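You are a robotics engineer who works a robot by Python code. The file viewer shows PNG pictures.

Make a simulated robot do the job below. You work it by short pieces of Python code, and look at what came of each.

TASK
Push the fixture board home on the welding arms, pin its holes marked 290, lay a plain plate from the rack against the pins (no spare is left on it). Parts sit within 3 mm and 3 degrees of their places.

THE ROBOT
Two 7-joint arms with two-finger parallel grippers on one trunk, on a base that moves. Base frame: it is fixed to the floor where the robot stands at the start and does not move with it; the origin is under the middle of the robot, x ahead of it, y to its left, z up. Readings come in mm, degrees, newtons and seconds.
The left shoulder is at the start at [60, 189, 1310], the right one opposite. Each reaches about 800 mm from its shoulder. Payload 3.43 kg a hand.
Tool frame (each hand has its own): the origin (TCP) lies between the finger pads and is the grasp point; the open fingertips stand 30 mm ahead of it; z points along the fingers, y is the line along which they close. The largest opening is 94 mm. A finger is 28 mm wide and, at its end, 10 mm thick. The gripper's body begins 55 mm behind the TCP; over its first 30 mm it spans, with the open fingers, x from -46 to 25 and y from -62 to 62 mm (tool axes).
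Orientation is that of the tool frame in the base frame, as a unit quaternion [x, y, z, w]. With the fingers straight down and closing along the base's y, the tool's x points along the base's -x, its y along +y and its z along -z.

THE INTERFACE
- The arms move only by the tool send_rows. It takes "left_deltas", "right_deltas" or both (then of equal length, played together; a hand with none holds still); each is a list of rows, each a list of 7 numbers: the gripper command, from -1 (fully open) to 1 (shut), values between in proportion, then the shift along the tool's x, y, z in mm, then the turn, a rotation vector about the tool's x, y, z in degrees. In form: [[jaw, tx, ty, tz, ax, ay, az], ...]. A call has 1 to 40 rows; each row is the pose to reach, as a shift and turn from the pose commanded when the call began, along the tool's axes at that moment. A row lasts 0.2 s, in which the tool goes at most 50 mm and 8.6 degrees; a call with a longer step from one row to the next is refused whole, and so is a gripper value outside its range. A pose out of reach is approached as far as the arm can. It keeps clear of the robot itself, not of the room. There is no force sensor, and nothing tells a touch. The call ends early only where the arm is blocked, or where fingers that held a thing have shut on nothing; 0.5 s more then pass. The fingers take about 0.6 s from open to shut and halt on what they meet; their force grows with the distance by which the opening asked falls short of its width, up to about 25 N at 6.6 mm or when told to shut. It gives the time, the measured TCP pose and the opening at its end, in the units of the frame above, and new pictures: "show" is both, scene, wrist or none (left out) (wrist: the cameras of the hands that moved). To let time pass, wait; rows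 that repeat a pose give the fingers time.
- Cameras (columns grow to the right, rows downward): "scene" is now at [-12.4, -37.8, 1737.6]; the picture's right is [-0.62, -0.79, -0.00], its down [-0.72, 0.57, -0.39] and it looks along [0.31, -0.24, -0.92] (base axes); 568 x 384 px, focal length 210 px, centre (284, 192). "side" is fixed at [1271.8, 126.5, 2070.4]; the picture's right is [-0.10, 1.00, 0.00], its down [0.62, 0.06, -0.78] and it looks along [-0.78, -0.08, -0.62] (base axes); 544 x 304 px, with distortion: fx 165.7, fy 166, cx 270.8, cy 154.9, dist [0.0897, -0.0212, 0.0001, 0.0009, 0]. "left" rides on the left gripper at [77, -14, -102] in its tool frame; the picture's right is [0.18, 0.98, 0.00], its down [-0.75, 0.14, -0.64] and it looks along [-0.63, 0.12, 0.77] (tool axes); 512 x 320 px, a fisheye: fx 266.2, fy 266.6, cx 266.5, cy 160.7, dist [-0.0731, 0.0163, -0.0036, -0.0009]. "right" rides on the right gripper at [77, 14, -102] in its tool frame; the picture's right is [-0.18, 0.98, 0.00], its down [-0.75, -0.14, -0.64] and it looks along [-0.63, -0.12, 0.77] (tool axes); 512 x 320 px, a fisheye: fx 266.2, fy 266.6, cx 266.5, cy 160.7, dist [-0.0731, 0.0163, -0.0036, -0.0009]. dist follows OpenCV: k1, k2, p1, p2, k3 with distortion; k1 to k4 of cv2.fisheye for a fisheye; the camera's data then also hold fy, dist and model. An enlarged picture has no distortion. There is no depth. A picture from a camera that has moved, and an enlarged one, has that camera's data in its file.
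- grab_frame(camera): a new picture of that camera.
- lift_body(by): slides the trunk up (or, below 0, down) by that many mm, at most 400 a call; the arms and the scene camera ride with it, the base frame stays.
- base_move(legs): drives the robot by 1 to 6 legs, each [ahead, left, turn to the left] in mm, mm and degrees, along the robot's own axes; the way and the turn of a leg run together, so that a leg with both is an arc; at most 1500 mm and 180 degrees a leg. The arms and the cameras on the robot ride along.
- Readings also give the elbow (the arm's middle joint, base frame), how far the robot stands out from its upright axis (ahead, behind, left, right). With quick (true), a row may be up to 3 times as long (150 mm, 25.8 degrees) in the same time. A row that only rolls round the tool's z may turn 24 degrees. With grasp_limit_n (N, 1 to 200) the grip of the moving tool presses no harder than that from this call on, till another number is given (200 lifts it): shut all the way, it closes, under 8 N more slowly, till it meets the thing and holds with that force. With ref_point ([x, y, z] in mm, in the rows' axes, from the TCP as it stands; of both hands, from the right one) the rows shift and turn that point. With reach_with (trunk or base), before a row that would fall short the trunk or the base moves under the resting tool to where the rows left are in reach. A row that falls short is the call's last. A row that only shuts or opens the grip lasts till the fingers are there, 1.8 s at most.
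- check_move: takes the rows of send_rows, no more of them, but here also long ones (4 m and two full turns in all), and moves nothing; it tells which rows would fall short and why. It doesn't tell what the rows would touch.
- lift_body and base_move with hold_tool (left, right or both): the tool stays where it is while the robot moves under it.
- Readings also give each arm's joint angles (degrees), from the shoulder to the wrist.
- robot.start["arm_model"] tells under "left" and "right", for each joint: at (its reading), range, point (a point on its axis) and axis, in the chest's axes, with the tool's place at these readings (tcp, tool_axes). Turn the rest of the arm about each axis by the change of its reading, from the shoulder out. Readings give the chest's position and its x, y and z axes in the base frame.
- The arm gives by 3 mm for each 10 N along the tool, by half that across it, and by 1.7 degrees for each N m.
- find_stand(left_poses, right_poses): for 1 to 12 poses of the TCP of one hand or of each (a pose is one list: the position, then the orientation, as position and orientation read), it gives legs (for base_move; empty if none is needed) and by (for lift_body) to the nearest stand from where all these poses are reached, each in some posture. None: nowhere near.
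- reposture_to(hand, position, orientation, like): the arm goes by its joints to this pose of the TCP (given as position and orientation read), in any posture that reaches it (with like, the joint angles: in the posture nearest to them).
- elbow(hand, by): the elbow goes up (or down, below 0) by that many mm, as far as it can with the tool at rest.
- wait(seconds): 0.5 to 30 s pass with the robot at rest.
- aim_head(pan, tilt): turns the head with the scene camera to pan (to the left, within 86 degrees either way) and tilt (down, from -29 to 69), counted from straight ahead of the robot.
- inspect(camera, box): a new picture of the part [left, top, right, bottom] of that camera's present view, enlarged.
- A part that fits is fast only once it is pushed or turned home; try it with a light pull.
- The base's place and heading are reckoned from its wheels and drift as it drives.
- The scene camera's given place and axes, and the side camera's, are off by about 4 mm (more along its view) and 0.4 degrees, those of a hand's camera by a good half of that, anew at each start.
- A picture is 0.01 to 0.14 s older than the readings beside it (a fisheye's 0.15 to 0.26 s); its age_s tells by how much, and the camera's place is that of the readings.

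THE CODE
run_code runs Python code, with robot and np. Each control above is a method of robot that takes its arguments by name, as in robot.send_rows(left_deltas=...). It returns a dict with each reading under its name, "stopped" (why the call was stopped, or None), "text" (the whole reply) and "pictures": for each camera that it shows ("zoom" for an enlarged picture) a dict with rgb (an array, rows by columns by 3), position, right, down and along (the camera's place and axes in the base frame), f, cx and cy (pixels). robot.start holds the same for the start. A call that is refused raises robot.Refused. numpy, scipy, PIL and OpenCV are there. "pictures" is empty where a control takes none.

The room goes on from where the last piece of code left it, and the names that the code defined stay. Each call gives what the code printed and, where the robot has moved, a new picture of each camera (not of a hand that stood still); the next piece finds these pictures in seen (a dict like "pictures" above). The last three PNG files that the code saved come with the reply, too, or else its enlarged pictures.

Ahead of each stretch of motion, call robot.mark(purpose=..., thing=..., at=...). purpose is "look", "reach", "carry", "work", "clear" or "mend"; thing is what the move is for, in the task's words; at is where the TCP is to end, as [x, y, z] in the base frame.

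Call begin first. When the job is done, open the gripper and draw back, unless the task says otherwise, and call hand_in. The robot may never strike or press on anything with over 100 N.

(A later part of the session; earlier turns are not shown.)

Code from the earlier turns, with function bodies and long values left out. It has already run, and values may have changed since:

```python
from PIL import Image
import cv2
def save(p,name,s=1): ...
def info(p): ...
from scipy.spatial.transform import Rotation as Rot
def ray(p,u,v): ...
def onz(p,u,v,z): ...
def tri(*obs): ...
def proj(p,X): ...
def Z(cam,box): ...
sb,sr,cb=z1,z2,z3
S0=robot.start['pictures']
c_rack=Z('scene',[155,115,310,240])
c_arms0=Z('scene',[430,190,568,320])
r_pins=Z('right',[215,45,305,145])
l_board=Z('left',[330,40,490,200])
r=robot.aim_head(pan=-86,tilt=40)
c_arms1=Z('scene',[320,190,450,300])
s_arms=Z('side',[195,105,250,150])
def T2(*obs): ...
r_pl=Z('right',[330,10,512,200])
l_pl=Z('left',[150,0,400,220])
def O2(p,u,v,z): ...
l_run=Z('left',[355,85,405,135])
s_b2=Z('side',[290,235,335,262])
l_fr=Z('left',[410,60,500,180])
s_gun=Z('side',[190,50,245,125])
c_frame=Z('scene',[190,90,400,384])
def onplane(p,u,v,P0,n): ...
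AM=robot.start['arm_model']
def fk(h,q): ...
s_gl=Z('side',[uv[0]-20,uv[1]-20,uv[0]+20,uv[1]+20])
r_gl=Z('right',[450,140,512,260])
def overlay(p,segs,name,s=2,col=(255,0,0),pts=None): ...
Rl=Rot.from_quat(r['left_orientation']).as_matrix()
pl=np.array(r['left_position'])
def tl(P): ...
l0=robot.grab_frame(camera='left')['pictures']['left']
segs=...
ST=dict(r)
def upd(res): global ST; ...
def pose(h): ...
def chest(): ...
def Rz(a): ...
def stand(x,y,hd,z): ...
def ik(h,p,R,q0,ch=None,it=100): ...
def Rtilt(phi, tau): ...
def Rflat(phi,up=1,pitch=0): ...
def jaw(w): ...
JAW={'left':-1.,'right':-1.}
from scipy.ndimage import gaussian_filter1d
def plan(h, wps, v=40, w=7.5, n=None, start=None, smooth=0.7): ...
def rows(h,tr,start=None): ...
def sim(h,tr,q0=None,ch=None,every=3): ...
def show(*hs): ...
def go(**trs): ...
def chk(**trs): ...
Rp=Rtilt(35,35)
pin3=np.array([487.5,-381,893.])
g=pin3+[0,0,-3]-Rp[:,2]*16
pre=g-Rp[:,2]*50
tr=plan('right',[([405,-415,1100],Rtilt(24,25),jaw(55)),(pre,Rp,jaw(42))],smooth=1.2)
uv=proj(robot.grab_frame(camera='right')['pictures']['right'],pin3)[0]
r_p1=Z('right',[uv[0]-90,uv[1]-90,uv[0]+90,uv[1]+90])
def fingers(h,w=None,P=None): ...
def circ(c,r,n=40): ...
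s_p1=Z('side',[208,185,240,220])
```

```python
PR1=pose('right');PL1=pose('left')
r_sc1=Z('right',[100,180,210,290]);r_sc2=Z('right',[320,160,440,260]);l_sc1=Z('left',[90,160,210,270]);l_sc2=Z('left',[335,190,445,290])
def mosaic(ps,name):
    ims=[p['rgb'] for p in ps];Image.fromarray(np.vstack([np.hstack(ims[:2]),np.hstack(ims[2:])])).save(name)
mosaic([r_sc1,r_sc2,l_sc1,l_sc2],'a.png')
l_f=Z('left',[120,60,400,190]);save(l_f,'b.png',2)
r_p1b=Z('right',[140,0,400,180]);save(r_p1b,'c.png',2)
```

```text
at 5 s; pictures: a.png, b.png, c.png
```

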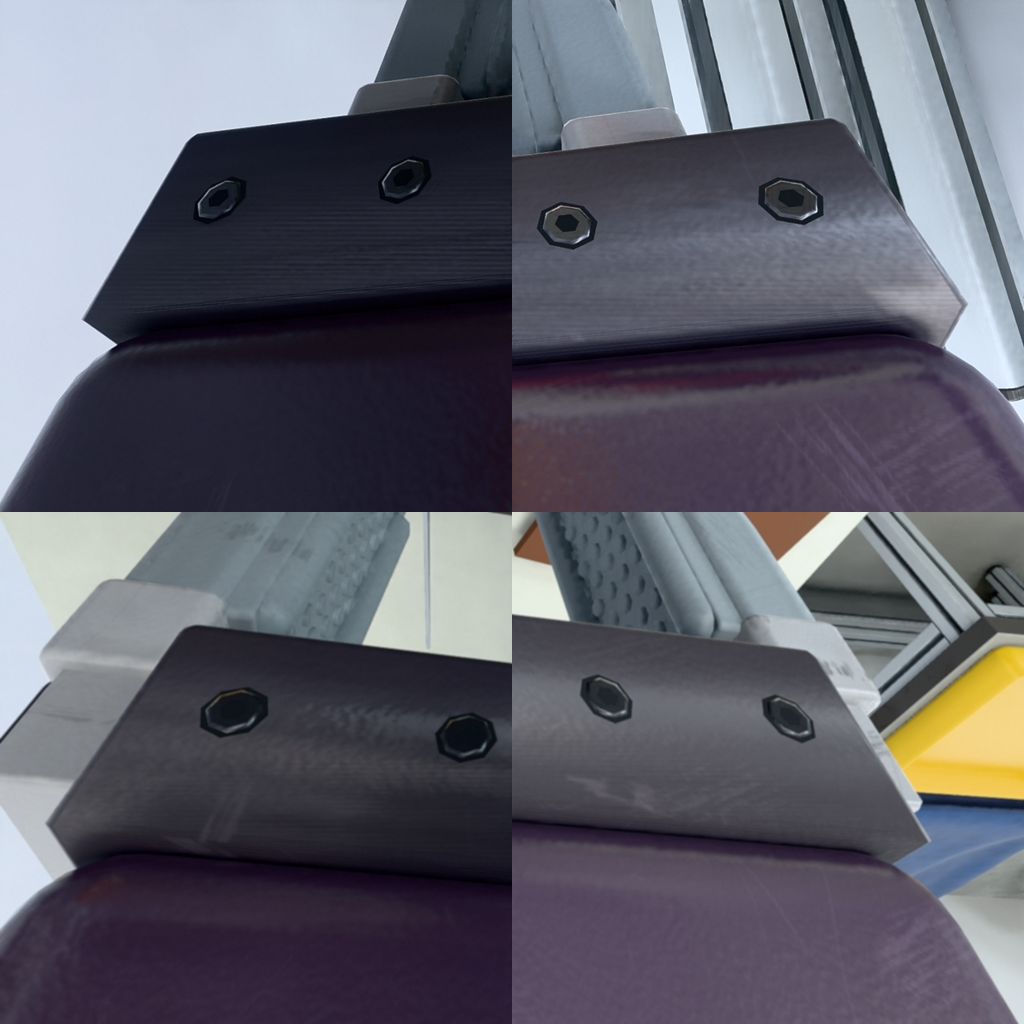

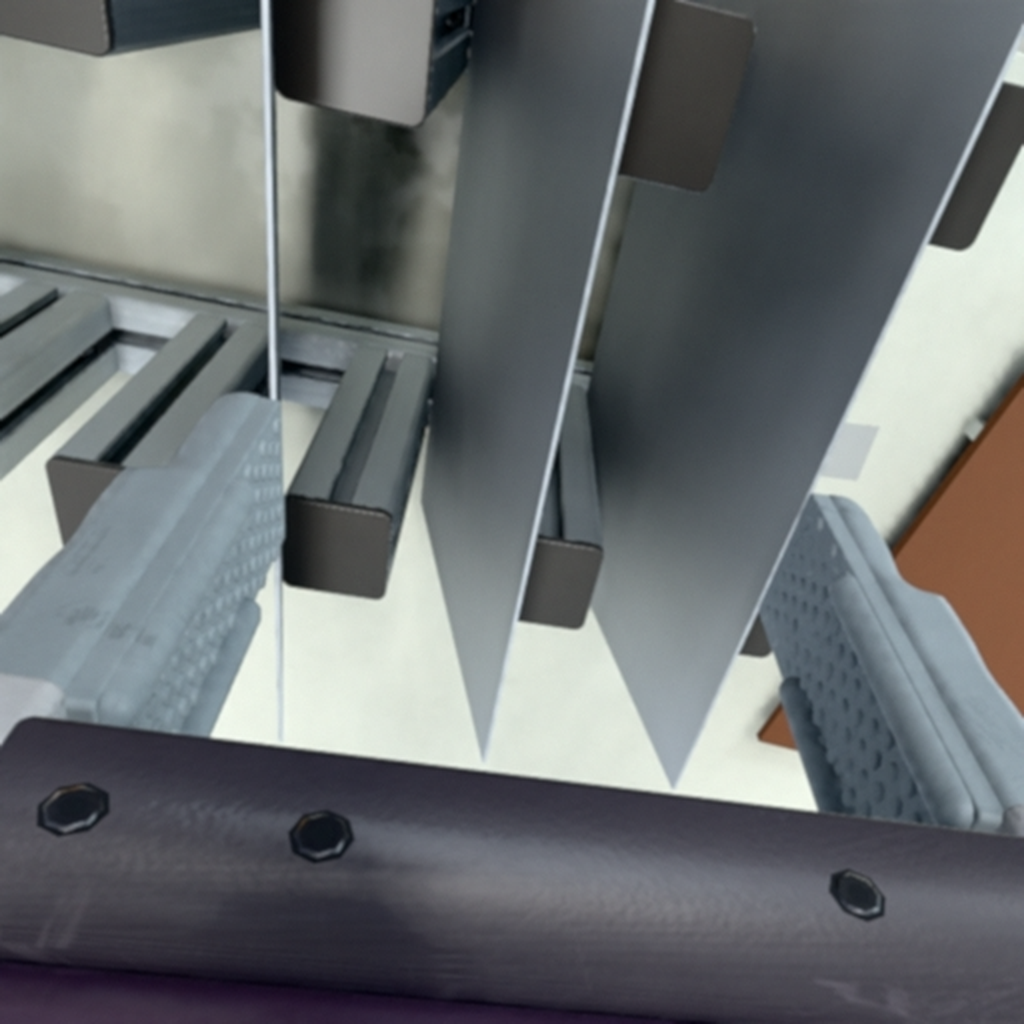

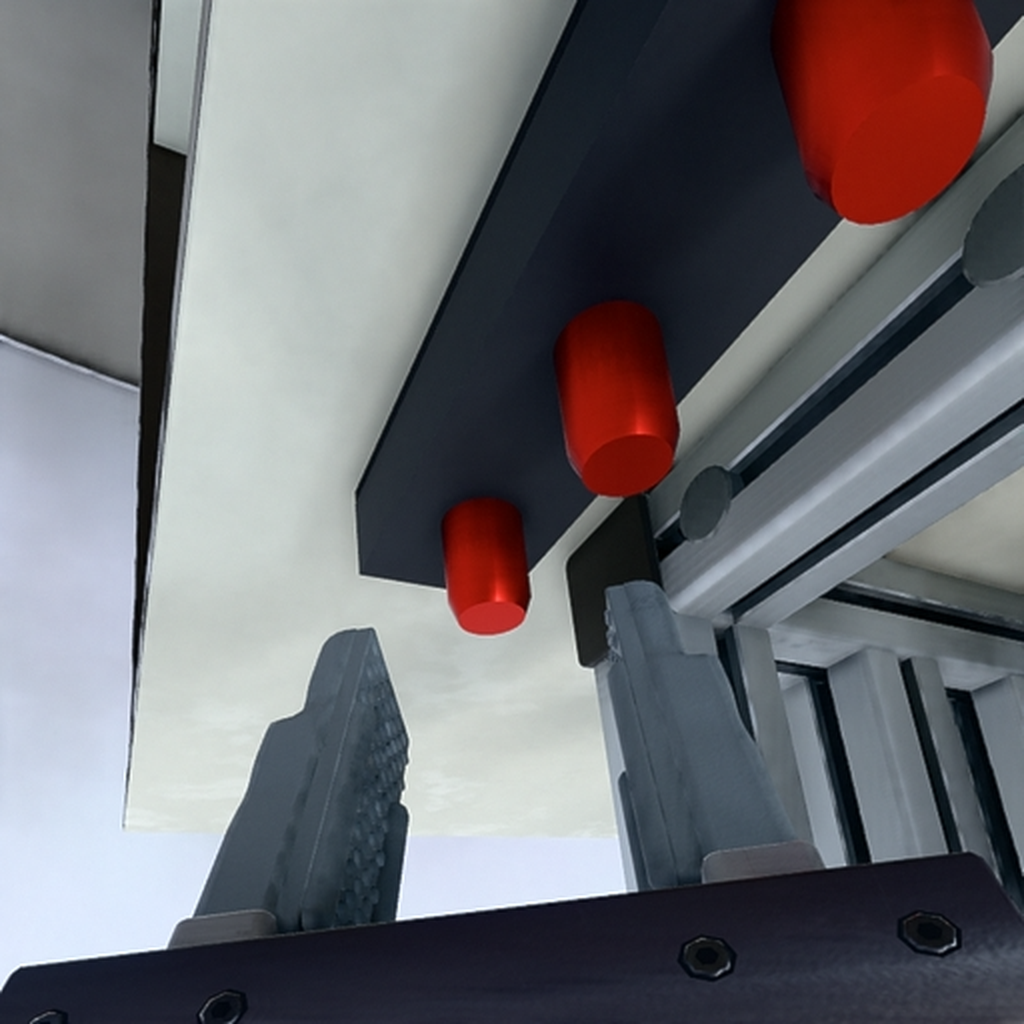

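```python
from scipy.optimize import least_squares
CAL={c:np.zeros(6) for c in('scene','side','left','right')}
def corr(p,c):
    d=CAL[c] if isinstance(c,str) else c
    M=np.stack([p['right'],p['down'],p['along']],1);M2=M@Rot.from_rotvec(np.radians(d[3:])).as_matrix()
    q=dict(p);q['position']=np.array(p['position'])+M@d[:3];q['right'],q['down'],q['along']=M2.T
    return q
def h2(u,v): return (u/2-.25,v/2-.25)
OBS={} # name -> list of (cam,pic,uv)
def ob(n,*a):
    for c,p,u,v in a: OBS.setdefault(n,[]).append((c,p,h2(u,v)))
sc,sd,lf,rt='scene','side','left','right'
ob('290a',(sd,sb,477,124),(sc,cb,633,579),(lf,l_board,396.5,450.5))
ob('230a',(sd,sb,514,166),(sc,cb,559,559),(lf,l_board,403,531))
ob('230b',(sd,sb,492,386),(sc,cb,479,290))
ob('290b',(sd,sb,440,417),(sc,cb,521,222))
ob('230c',(sd,sb,564,441),(sc,cb,380,294),(rt,r_gl,364,114))
ob('290c',(sd,s_b2,733,340),(rt,r_gl,431,157))
ob('bc_nf',(sd,sb,684,116),(lf,l_fr,591,430),(rt,r_pl,897,660))
ob('bc_nb',(sd,sb,445,67),(lf,l_fr,141,228))
ob('tab_nl',(sd,sb,695,56),(lf,l_fr,814,164),(rt,r_pl,980,545))
ob('tab_nr',(sd,sr,192,244),(rt,r_pins,16,120))
ob('tape2',(sd,sb,373,200),(sc,cb,751,417),(lf,l_run,286,286))
ob('tape3',(sd,sb,374,238),(sc,cb,725,379),(lf,l_run,177,544))
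ob('P3tn',(sd,s_gl,750,438),(sc,c_rack,341,679),(rt,r_pl,771,638))
ob('P2tn',(sd,s_gl,605,425),(sc,c_rack,466,593),(rt,r_pl,626,660))
ob('P1tn',(sc,c_rack,598,505),(rt,r_pl,483,689))
ob('P3bn',(sc,c_rack,519,710),(rt,r_pl,473,621))
ob('P2bn',(sc,c_rack,618,641),(rt,r_pl,386,636))
ob('P1bn',(sc,c_rack,714,573),(rt,r_pl,301,656))
ob('P3tf',(sd,sr,816,398),(lf,l_pl,601,886))
ob('pin3',(sd,s_p1,455,343),(sc,c_rack,834,185),(rt,r_pins,489,858),(rt,r_p1,503.5,610.5))
ob('pin2',(rt,r_pins,439,651),(rt,r_p1,719,369.5))
ob('pin1',(sc,c_rack,922,279),(rt,r_pins,380,416),(rt,r_p1b,907,150))
ob('blk_fr',(rt,r_pins,431,914),(sc,c_rack,834,167),(rt,r_p1,297,541),(sd,s_p1,396,425))
ob('blk_frb',(rt,r_p1,290,412),(sd,s_p1,405,457))
ob('blk_fl',(rt,r_pins,601,887),(sc,c_rack,793,193),(sd,s_p1,489,431))
for i,(u,v,a,b) in enumerate([(250,293,717,93),(370,305,618,153),(485,315,514,215),(322,119,860,255),(427,129,757,320),(534,137,651,390)]): ob('post%d'%i,(sd,sr,u,v),(sc,c_rack,a,b))
ob('A_bot',(sc,c_arms1,347,698),(sd,s_arms,724,410),(sc,c_arms0,371,451))
ob('B_bot',(sc,c_arms1,553,705),(sd,s_arms,748,350),(sc,c_arms0,549,611))
ob('postF',(sc,c_frame,336,76),(sd,s_gun,258,493));ob('postB',(sc,c_frame,364,38),(sd,s_gun,123,491))
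# tool features: (name,cam,pic,pose,sign,halfwidth,uv)
TF=[('so',rt,r_sc1,PR1,-1,0,(219.5,200)),('si',rt,r_sc1,PR1,-1,0,(404.5,179.5)),('si',rt,r_sc2,PR1,1,0,(55,225.5)),('so',rt,r_sc2,PR1,1,0,(279,200.5)),
('rc',rt,r_sc1,PR1,-1,0,(82,319)),('rc',rt,r_sc2,PR1,1,0,(456,304)),
('so',lf,l_sc1,PL1,-1,0,(234,200)),('si',lf,l_sc1,PL1,-1,0,(466,224.5)),('si',lf,l_sc2,PL1,1,0,(94.5,185.5)),('so',lf,l_sc2,PL1,1,0,(277,206.5)),
('rc',lf,l_sc1,PL1,-1,0,(46,311)),('rc',lf,l_sc2,PL1,1,0,(419,329)),
('tip',rt,r_p1,PR1,-1,21.5,h2(317,625)),('tip',rt,r_p1,PR1,1,21.5,h2(686,561)),('st',rt,r_p1,PR1,-1,21.5,h2(157,776)),('st',rt,r_p1,PR1,1,21.5,h2(858,667)),
('tip',lf,l_f,PL1,-1,47,h2(278,401)),('tip',lf,l_f,PL1,1,47,h2(812,494)),('st',lf,l_f,PL1,-1,47,h2(123,466)),('st',lf,l_f,PL1,1,47,h2(944,596))]
TN={'so':[25,40,-62],'si':[25,25,-62],'rc':[25,47,-72],'tip':[13,0,30],'st':[14,14,2]}
def BA():
    names=list(OBS);cams=list(CAL)
    x0=np.r_[np.zeros(24),np.concatenate([tri(*[(p,*uv) for c,p,uv in OBS[n]])[0] for n in names]),np.concatenate(list(TN.values()))]
    def unpack(x):
        cal={c:x[6*i:6*i+6] for i,c in enumerate(cams)};P=dict(zip(names+list(TN),x[24:].reshape(-1,3)));return cal,P
    def res(x,v=False):
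        cal,P=unpack(x);out=[]
        for c in cams: out.append(cal[c]/(np.array([3,3,5,.3,.3,.3]) if c in(sc,sd) else np.array([1.7,1.7,2.7,.17,.17,.17])))
        for n in names:
            for c,p,uv in OBS[n]:
                d=np.linalg.norm(P[n]-p['position']);sig=np.hypot(.7,p['f']*np.hypot(.4/d,.0008))
                e=(proj(corr(p,cal[c]),P[n])[0]-uv)/sig;out.append(e)
                if v and np.abs(e).max()>2: print('res',n,c,e.round(1))
        for n,c,p,(pp,RR),s,hw,uv in TF:
            X=P[n];e=(proj(corr(p,cal[c]),pp+RR@[X[0],s*(X[1]+hw),X[2]])[0]-uv)/1.5;out.append(e)
            if v and np.abs(e).max()>2: print('res',n,c,e.round(1))
        out.append([(P['so'][0]-24.7)/.6,(P['si'][0]-24.7)/.6,(P['rc'][0]-24.5)/.6,(P['tip'][2]-30)/.7,(P['tip'][0]-12.5)/1.5])
        return np.concatenate(out)
    s=least_squares(res,x0,loss='soft_l1');res(s.x,True);return unpack(s.x)
cal,PT=BA();CAL.update(cal)
for c in cal: print(c,cal[c].round(2))
for n in PT: print(n,PT[n].round(1))
```

```text
res P2tn scene [3.4 0.2]
scene [ 2.14 -1.94 -1.61  0.17 -0.05 -0.17]
side [-0.37 -0.44 -1.39 -0.02 -0.14 -0.04]
left [-0.49  0.44  0.28 -0.08 -0.04  0.05]
right [-3.05  0.96 -4.27  0.04  0.05 -0.31]
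290a [439.7 302.1 873.6]
230a [477.4 331.8 873.7]
230b [669.2 303.4 873.9]
290b [697.  263.6 874.9]
230c [705.  353.8 873.8]
290c [743.4 404.5 873.4]
bc_nf [411.3 484.2 871.8]
bc_nb [380.7 276.5 871. ]
tab_nl [323.2 512.  842.6]
tab_nr [ 323.5 -453.9  844.1]
tape2 [503.  213.7 843.6]
tape3 [538.7 215.5 843.8]
P3tn [ 293.6   81.2 1077.3]
P2tn [ 291.6    3.  1077.3]
P1tn [ 292.6  -78.3 1077.2]
P3bn [292.2  33.8 882.1]
P2bn [290.7 -45.1 881.8]
P1bn [ 292.  -125.1  879.7]
P3tf [ 581.7   78.4 1077.5]
pin3 [ 490.6 -384.1  895.4]
pin2 [ 435.5 -384.1  895.5]
pin1 [ 380.6 -384.4  895.8]
blk_fr [ 519.9 -405.8  869.9]
blk_frb [ 519.9 -405.8  844.5]
blk_fl [ 519.  -362.2  871. ]
post0 [ 512.3 -308.3 1041. ]
post1 [ 512.7 -227.4 1039.9]
post2 [ 513.3 -148.  1040.1]
post3 [ 351.8 -306.4 1039.4]
post4 [ 353.7 -226.8 1039.5]
post5 [ 353.8 -147.1 1039.7]
A_bot [-255.4 -415.8 1101.6]
B_bot [-348.6 -419.8 1103. ]
postF [ 189.7 -617.4 1567.1]
postB [ 198.8 -734.6 1567.7]
so [ 24.8  39.1 -64.3]
si [ 24.7  21.5 -64.3]
rc [ 24.4  46.7 -74.4]
tip [13.9  1.1 30. ]
st [14.9 14.3 -0.5]
at 5 s; pictures: none, as the robot has not moved
```

```python
def ZC(cam,box): return corr(Z(cam,box),cam)
def frame(cam): return corr(robot.grab_frame(camera=cam)['pictures'][cam],cam)
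def look(cam,X,half):
    f=frame(cam);uv=proj(f,X)[0];H,W=f['rgb'].shape[:2]
    hx=min(half,uv[0],W-uv[0]);hy=min(half*(1 if cam in('left','right') else H/W),uv[1],H-uv[1])
    return ZC(cam,[uv[0]-hx,uv[1]-hy,uv[0]+hx,uv[1]+hy])
pin3=PT['pin3'].copy()
g=pin3-Rp[:,2]*14
tr=plan('right',[(g,Rp,jaw(38))],n=5)
tr+=[(g,Rp,1.0)]
res=go(right=tr)
PR2=pose('right');r_p2=look('right',pin3-[0,0,15],60)
overlay(r_p2,fingers('right')+[circ(pin3,8),circ(pin3-[0,0,25.5],10)],'a.png',col=(0,255,0))
```

```text
stopped: None t 7.0 base [2.9, 1.8, 0.2] chest [3.4, -1.9, 1309.2]
right [ 482.7 -389.3  908.3] z [ 0.469  0.334 -0.818] y [-0.575  0.818  0.004] w 18.5 q [39.4, 63.0, 38.2, 57.4, 74.2, 35.2, -142.2] elb [285.3, -373.6, 1312.6]
 err right [-1.3 -0.6  1.4] [0.27 0.04 0.12]
at 7 s; pictures: scene, right, side, a.png
```

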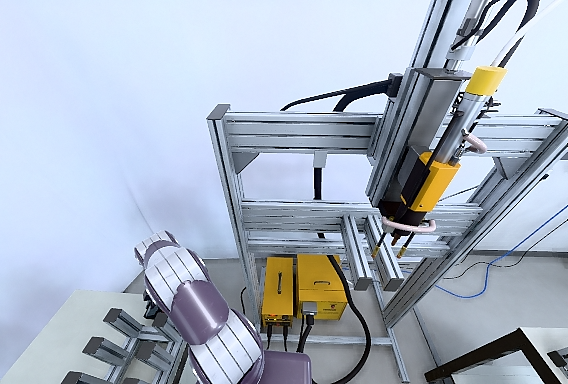

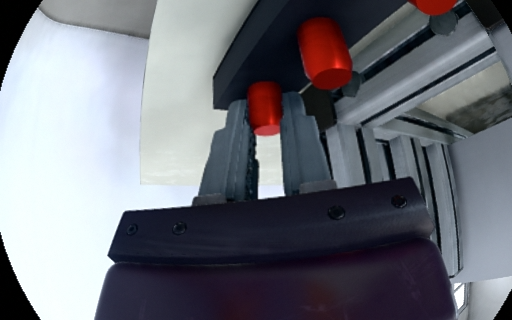

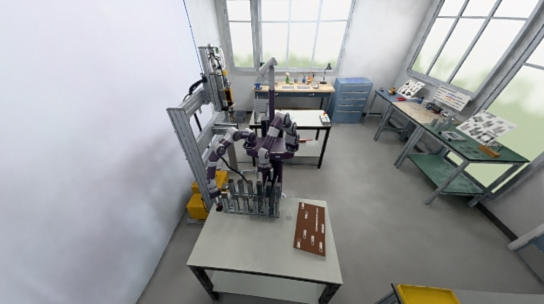

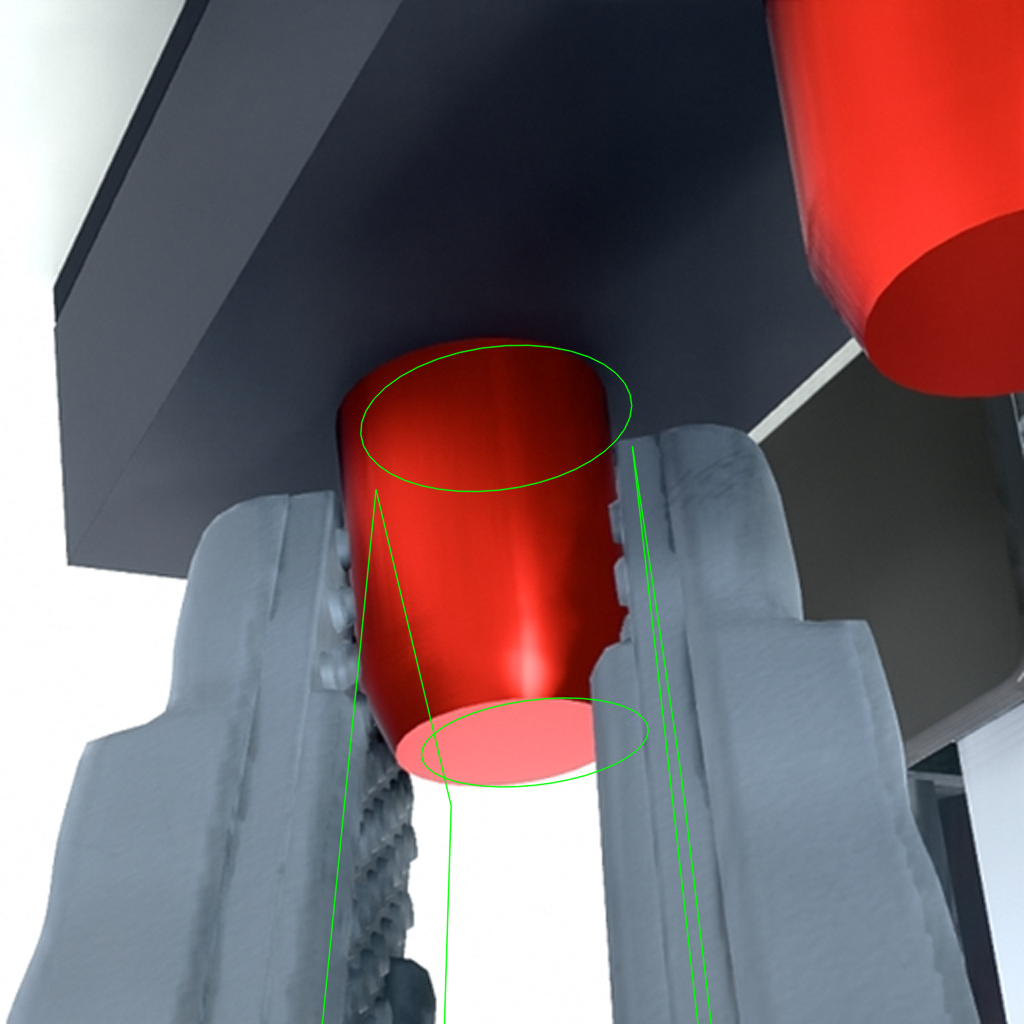

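```python
def cit(p,P): 
    M=np.stack([p['right'],p['down'],p['along']],1)
    return (P[1].T@(p['position']-P[0])).round(1),np.degrees(Rot.from_matrix(P[1].T@M).as_rotvec()).round(2)
P0r=(np.array(robot.start['right_position']),Rot.from_quat(robot.start['right_orientation']).as_matrix())
P0l=(np.array(robot.start['left_position']),Rot.from_quat(robot.start['left_orientation']).as_matrix())
gr=robot.grab_frame(camera='right');gl=robot.grab_frame(camera='left')
print(gr['text'],gr.keys())
print('right',cit(S0['right'],P0r),cit(r_p1,PR1),cit(r_sc1,PR1),cit(gr['pictures']['right'],PR2),cit(seen['right'],PR2),cit(r_p2,PR2),sep='\n')
print('left',cit(S0['left'],P0l),cit(l0,(pl,Rl)),cit(l_f,PL1),cit(gl['pictures']['left'],pose('left')),sep='\n')
print(r_gl['position'],r['right_position'],r_p1['position'],r_sc1['position'])
```

```text
taken dict_keys(['stopped', 'text', 'taken', 'pictures'])
right
(array([  75.2,   15.7, -101.2]), array([-28.92, -34.89,  96.21]))
(array([  76.1,   16. , -101.4]), array([-28.97, -34.94,  96.09]))
(array([  76.1,   16. , -101.4]), array([-28.97, -34.94,  96.09]))
(array([  76.1,   13.9, -101.1]), array([-28.83, -34.77,  96.1 ]))
(array([  76.1,   13.9, -101.1]), array([-28.83, -34.77,  96.1 ]))
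(array([  78.6,   11.3, -105. ]), array([-28.73, -34.75,  95.8 ]))
left
(array([  76.8,  -15.3, -100.8]), array([-33.23, -27.44,  75.98]))
(array([  76.9,  -15.5, -100.7]), array([-33.31, -27.46,  75.98]))
(array([  76.8,  -13.9, -101.1]), array([-33.26, -27.45,  75.93]))
(array([  77.1,  -13.6, -100.3]), array([-33.26, -27.45,  75.93]))
[ 189.8 -303.6 1380.6] [264.9, -319.0, 1279.3] [ 349.2 -458.4  983.8] [ 349.2 -458.4  983.8]
at 7 s; pictures: none, as the robot has not moved
```

```python
for n,uv in [('blk_fr',(68,565)),('blk_frb',(54,288))]:
    print(n,(proj(r_p2,PT[n])[0]+.25)*2,uv,r_p2['f']*2/np.linalg.norm(PT[n]-r_p2['position']))
r_p2b=Z('right',[110,0,470,200]);overlay(corr(r_p2b,'right'),[circ(PT['pin2'],8),circ(PT['pin1'],8)],'a.png',col=(0,255,0),pts=[onz(corr(r_p1b,'right'),*h2(123,828),843.5),PT['blk_fr']])
```

```text
blk_fr [ 94.70756856 568.14217799] (68, 565) 11.92599708624319
blk_frb [ 78.9003754 294.8797864] (54, 288) 11.081868684098025
at 7 s; pictures: a.png
```

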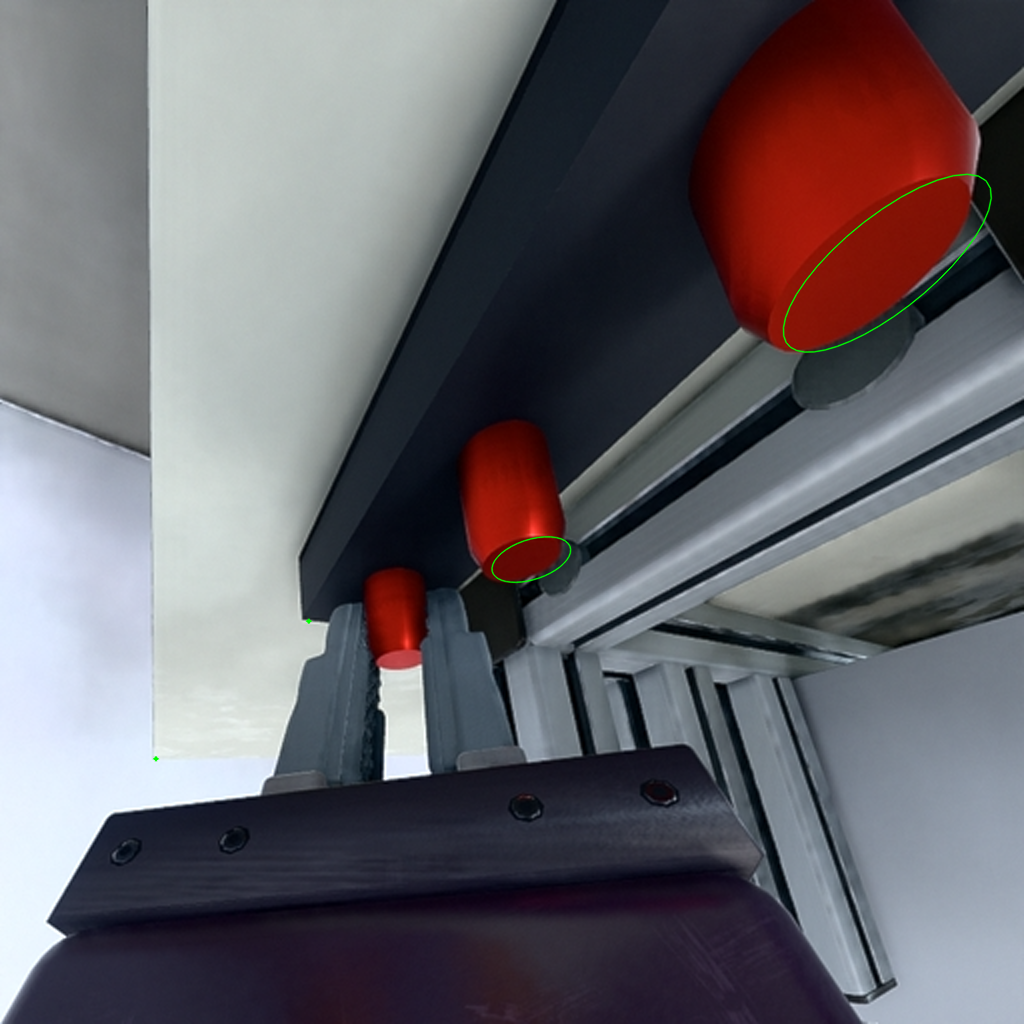

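```python
MOUNT={'right':(np.array([77,14,-102.]),Rot.from_rotvec(np.radians([-28.91,-34.87,96.13])).as_matrix()),'left':(np.array([77,-14,-102.]),Rot.from_rotvec(np.radians([-33.27,-27.45,75.96])).as_matrix())}
def remount(p,h,P):
    t,M=MOUNT[h];p['position']=P[0]+P[1]@t;p['right'],p['down'],p['along']=(P[1]@M).T;p['P']=P;return p
P1r=(np.array(r['right_position']),Rot.from_quat(r['right_orientation']).as_matrix())
remount(r_pins,rt,P0r);remount(l_board,lf,P0l)
for p in(r_pl,r_gl): remount(p,rt,P1r)
for p in(l_pl,l_run,l_fr): remount(p,lf,(pl,Rl))
for p in(r_p1,r_p1b,r_sc1,r_sc2): remount(p,rt,PR1)
for p in(l_f,l_sc1,l_sc2): remount(p,lf,PL1)
remount(r_p2b,rt,PR2);r_p2=remount(dict(r_p2),rt,PR2)
ob('blk_fr',(rt,r_p2,68,565));ob('blk_frb',(rt,r_p2,54,288));ob('pin1',(rt,r_p2b,869,263));ob('pin2',(rt,r_p2b,522,559))
OBS['P2tn']=[o for o in OBS['P2tn'] if o[0]!=sc]
cal,PT=BA();CAL.update(cal)
for c in cal: print(c,cal[c].round(2))
for n in PT: print(n,PT[n].round(1),end='; ')
def fix(p,cam):
    p=dict(p)
    if cam in MOUNT: remount(p,cam,pose(cam))
    return corr(p,cam)
def ZC(cam,box): return fix(Z(cam,box),cam)
def frame(cam): return fix(robot.grab_frame(camera=cam)['pictures'][cam],cam)
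print()
for st in [stand(20,640,-60,1150),stand(0,600,-45,1150),stand(0,640,-90,1100),stand(20,520,0,1100)]:
  for up in (1,-1):
    for q0 in ([50,50,30,70,90,-90,0],[50,50,30,70,-90,-90,0]):
        q,e=ik(lf,[591,445,869],Rflat(-98.6,up),q0,st)
        if e<1: print(st[0],up,q.round(),round(e,1))
for st in [stand(-250,330,-90,1311),stand(-400,330,-90,1311),stand(-400,330,-90,1150),stand(-250,250,-90,1150),stand(-200,60,-90,1150),stand(-200,60,-90,1250)]:
  for y in(-230,-480):
    for q0 in ([-20,20,30,120,0,-50,90],):
        q,e=ik(lf,[-325,y,1190],Rflat(-87.6,1),q0,st);print(st[0],y,q.round(),round(e,1))
```

```text
res pin1 right [ 2.2 -3.7]
scene [ 1.88 -2.27 -2.04  0.14 -0.04 -0.17]
side [ 0.19 -0.69 -1.65 -0.02 -0.15 -0.04]
left [-0.34 -0.12  2.23 -0.04 -0.08  0.03]
right [-0.8   0.8  -2.32 -0.02 -0.01 -0.29]
290a [439.9 302.4 874.1]; 230a [477.5 332.1 874.1]; 230b [669.2 303.7 874.2]; 290b [697.  263.9 875.1]; 230c [704.9 354.1 874. ]; 290c [743.4 404.8 873.6]; bc_nf [411.3 484.2 871.6]; bc_nb [380.8 276.7 871.4]; tab_nl [323.4 512.1 842.3]; tab_nr [ 323.5 -453.9  844.2]; tape2 [502.8 214.3 843.8]; tape3 [538.3 216.  844. ]; P3tn [ 293.6   81.4 1077. ]; P2tn [ 290.5    2.  1077. ]; P1tn [ 292.7  -78.1 1076.9]; P3bn [292.5  34.1 881.4]; P2bn [291.  -44.8 881.2]; P1bn [ 292.2 -124.9  879.3]; P3tf [ 581.2   79.4 1077.4]; pin3 [ 490.6 -384.1  895.4]; pin2 [ 435.5 -384.2  895.7]; pin1 [ 380.3 -384.8  896. ]; blk_fr [ 519.9 -405.8  870. ]; blk_frb [ 519.9 -405.7  844.4]; blk_fl [ 519.  -362.2  871. ]; post0 [ 512.3 -308.1 1041.2]; post1 [ 512.8 -227.2 1040.2]; post2 [ 513.4 -147.8 1040.4]; post3 [ 351.9 -306.2 1039.7]; post4 [ 353.8 -226.5 1039.8]; post5 [ 353.8 -146.9 1040.1]; A_bot [-255.3 -415.6 1101.9]; B_bot [-348.6 -419.6 1103.4]; postF [ 189.9 -617.1 1567.5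]; postB [ 199.  -734.4 1568.1]; so [ 24.7  38.7 -63.7]; si [ 24.6  21.3 -63.6]; rc [ 24.3  46.3 -73.6]; tip [13.8  0.8 30. ]; st [14.7 14.  -0. ]; 
[  20.  640. 1150.] 1 [ 55.  67.  73.   4. -93. -92. -54.] 0.0
[  20.  640. 1150.] 1 [ 55.  71.  39.  50. -93. -91. -71.] 0.0
[  20.  640. 1150.] -1 [ 55.  72.  37.  52. -93. -91. 109.] 0.0
[  20.  640. 1150.] -1 [ 55.  79.  19.  67. -93. -91. 105.] 0.0
[   0.  600. 1150.] 1 [ 39.  79.  32.  41. -93. -91. -62.] 0.0
[   0.  600. 1150.] -1 [ 39.  85.  14.  58. -93. -91. 113.] 0.0
[   0.  640. 1100.] 1 [  99.   60.   74.    4. -103. -102.  -49.] 0.0
[   0.  640. 1100.] 1 [  99.   65.   37.   53. -106.  -97.  -66.] 0.0
[   0.  640. 1100.] -1 [  99.   67.   31.   59. -106.  -97.  112.] 0.0
[   0.  640. 1100.] -1 [  99.   73.   18.   69. -106.  -96.  110.] 0.0
[  20.  520. 1100.] 1 [ -7. 109.  -5.  17. -91. -92. -31.] 0.0
[  20.  520. 1100.] -1 [ -7. 109.  -9.  23. -91. -92. 147.] 0.0
[-250.  330. 1311.] -230 [ -43.   56.    9.   98.   46.  -78. -102.] 0.0
[-250.  330. 1311.] -480 [ -26.  107.  -19.   17.   60.  -30. -147.] 28.1
[-400.  330. 1311.] -230 [-23.  45.  20. 112.  25. -87. -91.] 0.0
[-400.  330. 1311.] -480 [ -13.   85.   -7.   47.   25.  -39. -110.] 0.0
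[-400.  330. 1150.] -230 [ -23.   23.    7.  124.   27.  -66. -102.] 0.0
[-400.  330. 1150.] -480 [ -13.   68.  -11.   57.   34.  -28. -120.] 0.0
[-250.  250. 1150.] -230 [ -52.   28.    2.  120.   58.  -73. -114.] 0.0
[-250.  250. 1150.] -480 [ -30.   63.  -10.   67.   53.  -43. -134.] 0.0
[-200.   60. 1150.] -230 [ -85.   27.    1.  127.   88.  -89. -116.] 0.0
[-200.   60. 1150.] -480 [ -49.   40.   -2.  103.   59.  -67. -123.] 0.0
[-200.   60. 1250.] -230 [ -85.   41.    8.  122.   88.  -90. -100.] 0.0
[-200.   60. 1250.] -480 [ -49.   51.    3.   99.   55.  -74. -112.] 0.0
at 7 s; pictures: none, as the robot has not moved
```

```python
def ease(N):
    vel=np.ones(N)
    if N>=4: vel[0]=.5;vel[-1]=.4;vel[-2]=.8
    return np.cumsum(vel)/vel.sum()
def jplan(h,q1,j1,n,q0=None,start=None,ch=None):
    cp,cR=ch or chest();q0=np.array(ST[h+'_joint angles'] if q0 is None else q0,float);p0,R0=start or pose(h)
    a,A,_,_=fk(h,q0);dp=p0-(cp+cR@a);dR=Rot.from_matrix(R0@(cR@A).T).as_rotvec();out=[]
    for u in ease(n):
        a,A,_,_=fk(h,q0+(np.array(q1)-q0)*u)
        out.append((cp+cR@a+dp*(1-u),Rot.from_rotvec(dR*(1-u)).as_matrix()@cR@A,JAW[h]+(j1-JAW[h])*u))
    return out
def steps(h,tr,start=None):
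    P=[start or pose(h)]+[t[:2] for t in tr]
    return len(tr),round(max(np.linalg.norm(b[0]-a[0]) for a,b in zip(P,P[1:])),1),round(max(np.degrees(Rot.from_matrix(a[1].T@b[1]).magnitude()) for a,b in zip(P,P[1:])),1)
stB=stand(30,640,-60,1180)
qL,e=ik(lf,[606,545,1000],Rflat(-98.6,1),[60,45,35,70,-93,-91,-75],stB);print(qL.round(),e)
pr,Rr=pose(rt)
trR=[(pr+[0,0,z],Rr,1.) for z in(5,16,34)]
trR+=plan(rt,[(pr+[-15,-10,110],Rr,1.),([390,-410,1150],Rtilt(22,35),1.),([330,-340,1290],Rtilt(-5,35),1.)],n=19,start=trR[-1][:2],smooth=1.2)
trL=jplan(lf,qL,jaw(22),22)
print(steps(rt,trR),steps(lf,trL));sim(rt,trR);sim(lf,trL,every=2);chk(left=trL,right=trR)
```

```text
[  69.   54.   36.   69. -106.  -96.  -69.] 0.0018505423140926104
(22, np.float64(22.5), np.float64(3.6)) (22, np.float64(52.2), np.float64(7.7))
0 [ 483. -389.  913.] [  40.   62.   38.   58.   74.   35. -142.] err 0.0 elb [ 286. -374. 1320.] wr [ 387. -458. 1081.]
3 [ 480. -391.  953.] [  40.   54.   39.   64.   73.   36. -141.] err 0.0 elb [ 281. -373. 1358.] wr [ 384. -459. 1121.]
6 [ 461. -398. 1017.] [  42.   41.   40.   75.   70.   36. -138.] err 0.0 elb [ 259. -369. 1418.] wr [ 363. -464. 1185.]
9 [ 433. -404. 1077.] [  45.   28.   41.   86.   69.   36. -136.] err 0.0 elb [ 227. -357. 1475.] wr [ 330. -461. 1245.]
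12 [ 400. -403. 1135.] [  48.   14.   40.   97.   68.   36. -131.] err 0.0 elb [ 188. -331. 1526.] wr [ 292. -448. 1303.]
15 [ 372. -387. 1192.] [  49.    1.   37.  110.   68.   33. -122.] err 0.0 elb [ 146. -285. 1572.] wr [ 258. -415. 1360.]
18 [ 348. -361. 1249.] [  46.  -12.   29.  124.   63.   29. -104.] err 0.0 elb [  96. -225. 1606.] wr [ 230. -367. 1417.]
21 [ 330. -340. 1290.] [ 43. -16.  15. 136.  52.  26. -82.] err 0.0 elb [  53. -181. 1622.] wr [ 213. -330. 1458.]
0 [ 436.    6. 1189.] [-27.  27.   6. 102.  -3.  42.  27.] err 0.0 elb [ 233.  102. 1563.] wr [ 424.    6. 1394.]
2 [ 514.   70. 1173.] [-17.  31.   8.  99. -13.  28.  17.] err 0.0 elb [ 261.  126. 1548.] wr [ 458.   65. 1370.]
4 [ 574.  138. 1163.] [ -8.  34.  10.  97. -24.  14.   8.] err 0.0 elb [ 284.  158. 1532.] wr [ 481.  131. 1345.]
6 [ 614.  206. 1156.] [  2.  35.  16.  92. -38.   1.   3.] err 0.0 elb [ 298.  195. 1513.] wr [ 491.  200. 1320.]
8 [ 633.  268. 1150.] [ 11.  34.  27.  83. -48. -12.  -7.] err 0.0 elb [ 301.  235. 1490.] wr [ 487.  272. 1294.]
10 [ 632.  323. 1143.] [ 21.  36.  30.  79. -56. -26. -18.] err 0.0 elb [ 299.  277. 1470.] wr [ 470.  341. 1267.]
12 [ 611.  368. 1135.] [ 30.  39.  32.  76. -66. -40. -28.] err 0.0 elb [ 289.  319. 1450.] wr [ 440.  406. 1240.]
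14 [ 574.  403. 1128.] [ 40.  43.  34.  74. -75. -54. -38.] err 0.0 elb [ 271.  360. 1430.] wr [ 397.  465. 1213.]
16 [ 521.  427. 1123.] [ 49.  46.  35.  72. -85. -67. -48.] err 0.0 elb [ 244.  396. 1410.] wr [ 345.  513. 1186.]
18 [ 455.  442. 1123.] [ 58.  49.  37.  69. -95. -81. -58.] err 0.0 elb [ 210.  427. 1390.] wr [ 285.  551. 1159.]
20 [ 389.  449. 1128.] [  67.   52.   38.   67. -104.  -94.  -67.] err 0.0 elb [ 174.  449. 1372.] wr [ 227.  574. 1135.]
21 [ 373.  450. 1129.] [  69.   53.   38.   67. -106.  -96.  -69.] err 0.0 elb [ 165.  453. 1368.] wr [ 213.  578. 1130.]
every row is in reach
at 7 s; pictures: scene, side
```

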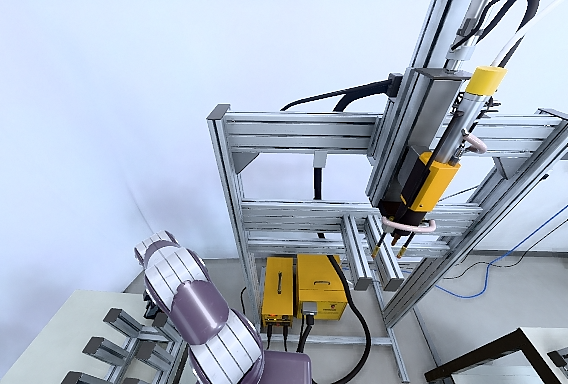

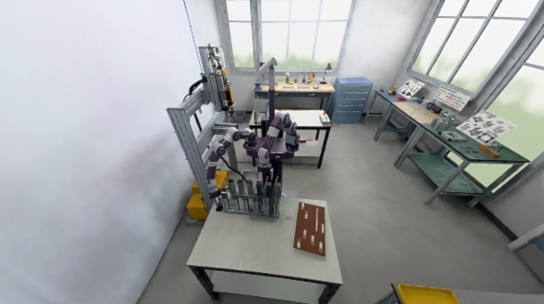

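```python
robot.mark(purpose='carry',thing='pin',at=[330,-340,1290])
res=go(right=[(pr+[0,0,z],Rr,1.) for z in(5,16,34,50)])
PR3=pose(rt)
r_p3=ZC(rt,[200,20,330,150]);save(r_p3,'a.png',2)
s_p3=look(sd,PR3[0]+[0,0,-40],14);save(s_p3,'b.png',2)
```

```text
stopped: None t 8.2 base [2.9, 1.8, 0.2] chest [3.2, -1.6, 1309.2]
right [ 481.4 -385.   958.4] z [ 0.467  0.334 -0.819] y [-0.577  0.817  0.004] w 18.5 q [39.3, 52.2, 40.6, 65.0, 73.1, 35.3, -140.7] elb [278.0, -368.2, 1362.7]
 err right [-1.3  4.3  0.1] [-0.07  0.09  0.11]
at 8 s; pictures: scene, right, side, a.png, b.png
```

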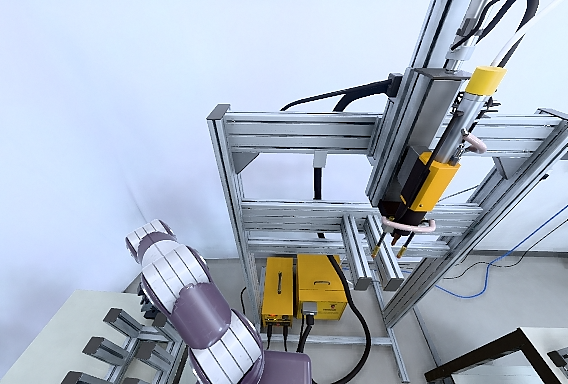

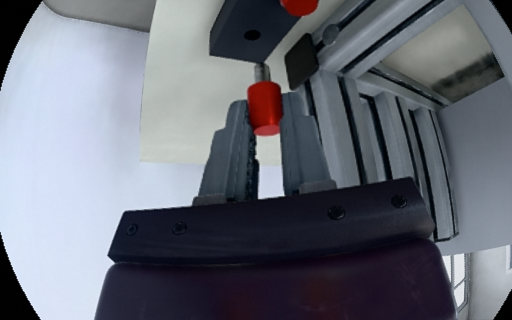

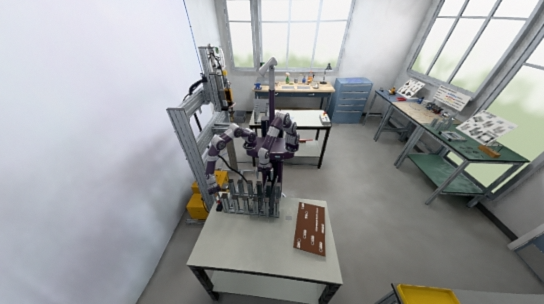

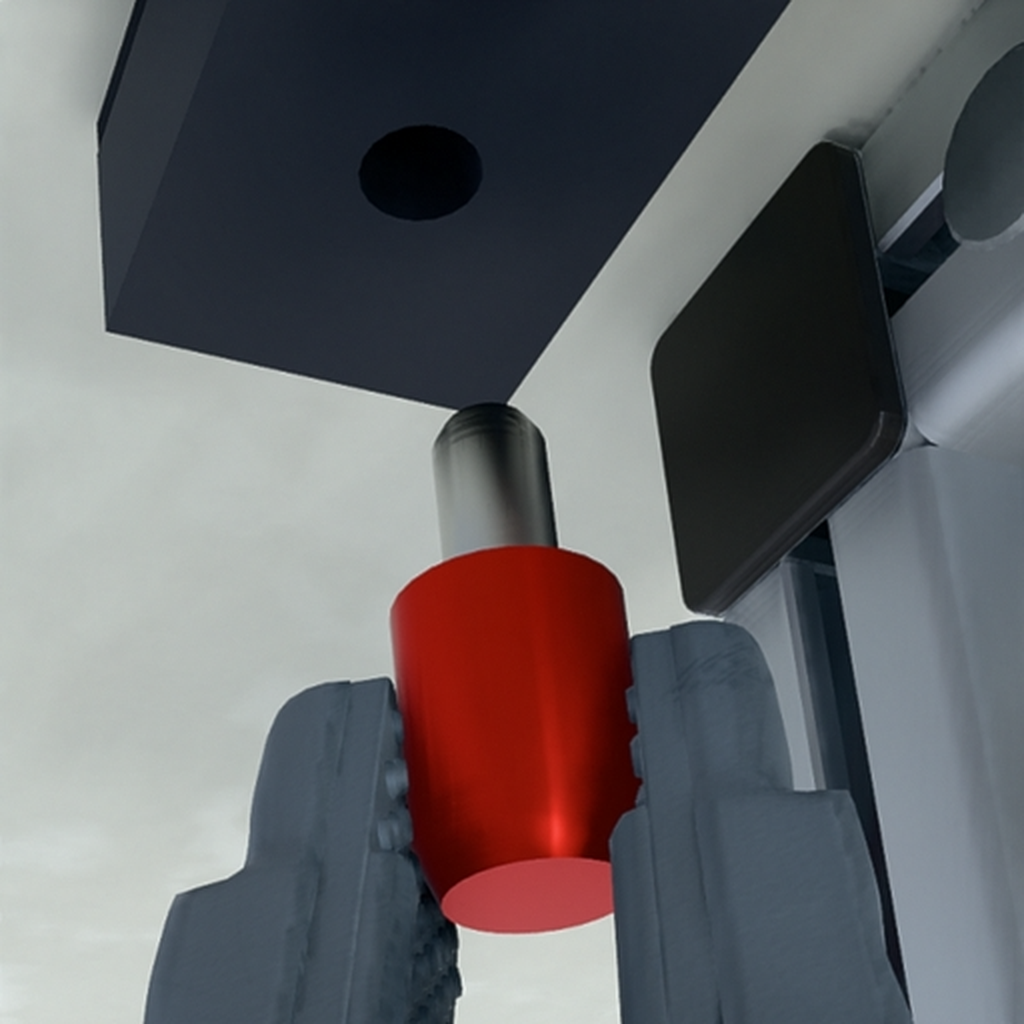

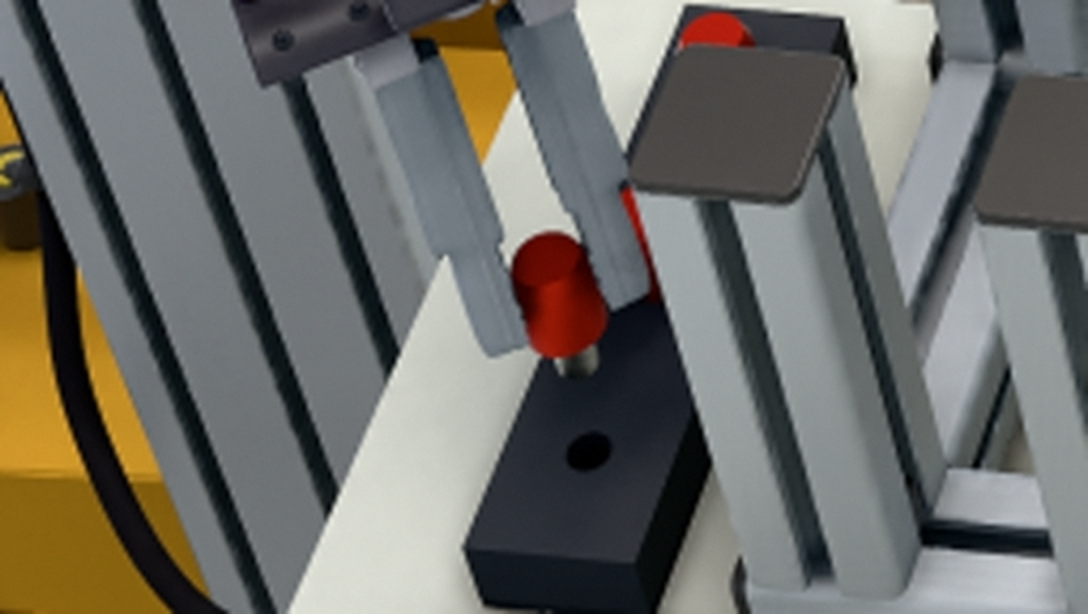

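```python
for n,uv in [('blk_fr',(107,331)),('blk_frb',(97,124))]:
    print(n,(proj(r_p3,PT[n])[0]+.25)*2,uv,r_p3['f']*2/np.linalg.norm(PT[n]-r_p3['position']))
print('hole',O2(r_p3,420.5,172,870.3),np.linalg.norm(O2(r_p3,359,175,870.3)-O2(r_p3,482,168,870.3)),O2(s_p3,589,451,870.3))
print(cit(seen['right'],PR3))
def circ3(c,a,r,n=48):
    a=np.array(a,float);a/=np.linalg.norm(a);u=np.cross(a,[.3,.5,.1]);u/=np.linalg.norm(u);v=np.cross(a,u);t=np.linspace(0,2*np.pi,n)[:,None]
    return np.array(c)+r*(np.cos(t)*u+np.sin(t)*v)
def pinmodel(top,ax,P):
    t=P[0]+P[1]@top;a=P[1]@ax
    return [circ3(t+a*d,a,r) for d,r in[(0,7.5),(6,10),(25,10),(41,5),(45,3)]]
top=PR2[1].T@(PT['pin3']-PR2[0]);ax=PR2[1].T@[0,0,-1];print(top,ax)
overlay(r_p3,pinmodel(top,ax,PR3),'a.png',col=(0,255,0));overlay(s_p3,pinmodel(top,ax,PR3),'b.png',col=(0,255,0))
```

```text
blk_fr [ 87.55995545 289.78852364] (107, 331) 8.894912352945573
blk_frb [78.61619368 84.80079282] (97, 124) 8.180270924444256
hole [ 494.1 -380.7  870.3] 11.595257651298672 [ 490.3 -383.8  870.3]
(array([  78. ,   14.8, -102. ]), array([-28.91, -34.95,  96.14]))
[-0.3007567  -0.34599012 15.94750782] [ 0.57533901 -0.00433744  0.81790354]
at 8 s; pictures: a.png, b.png
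```

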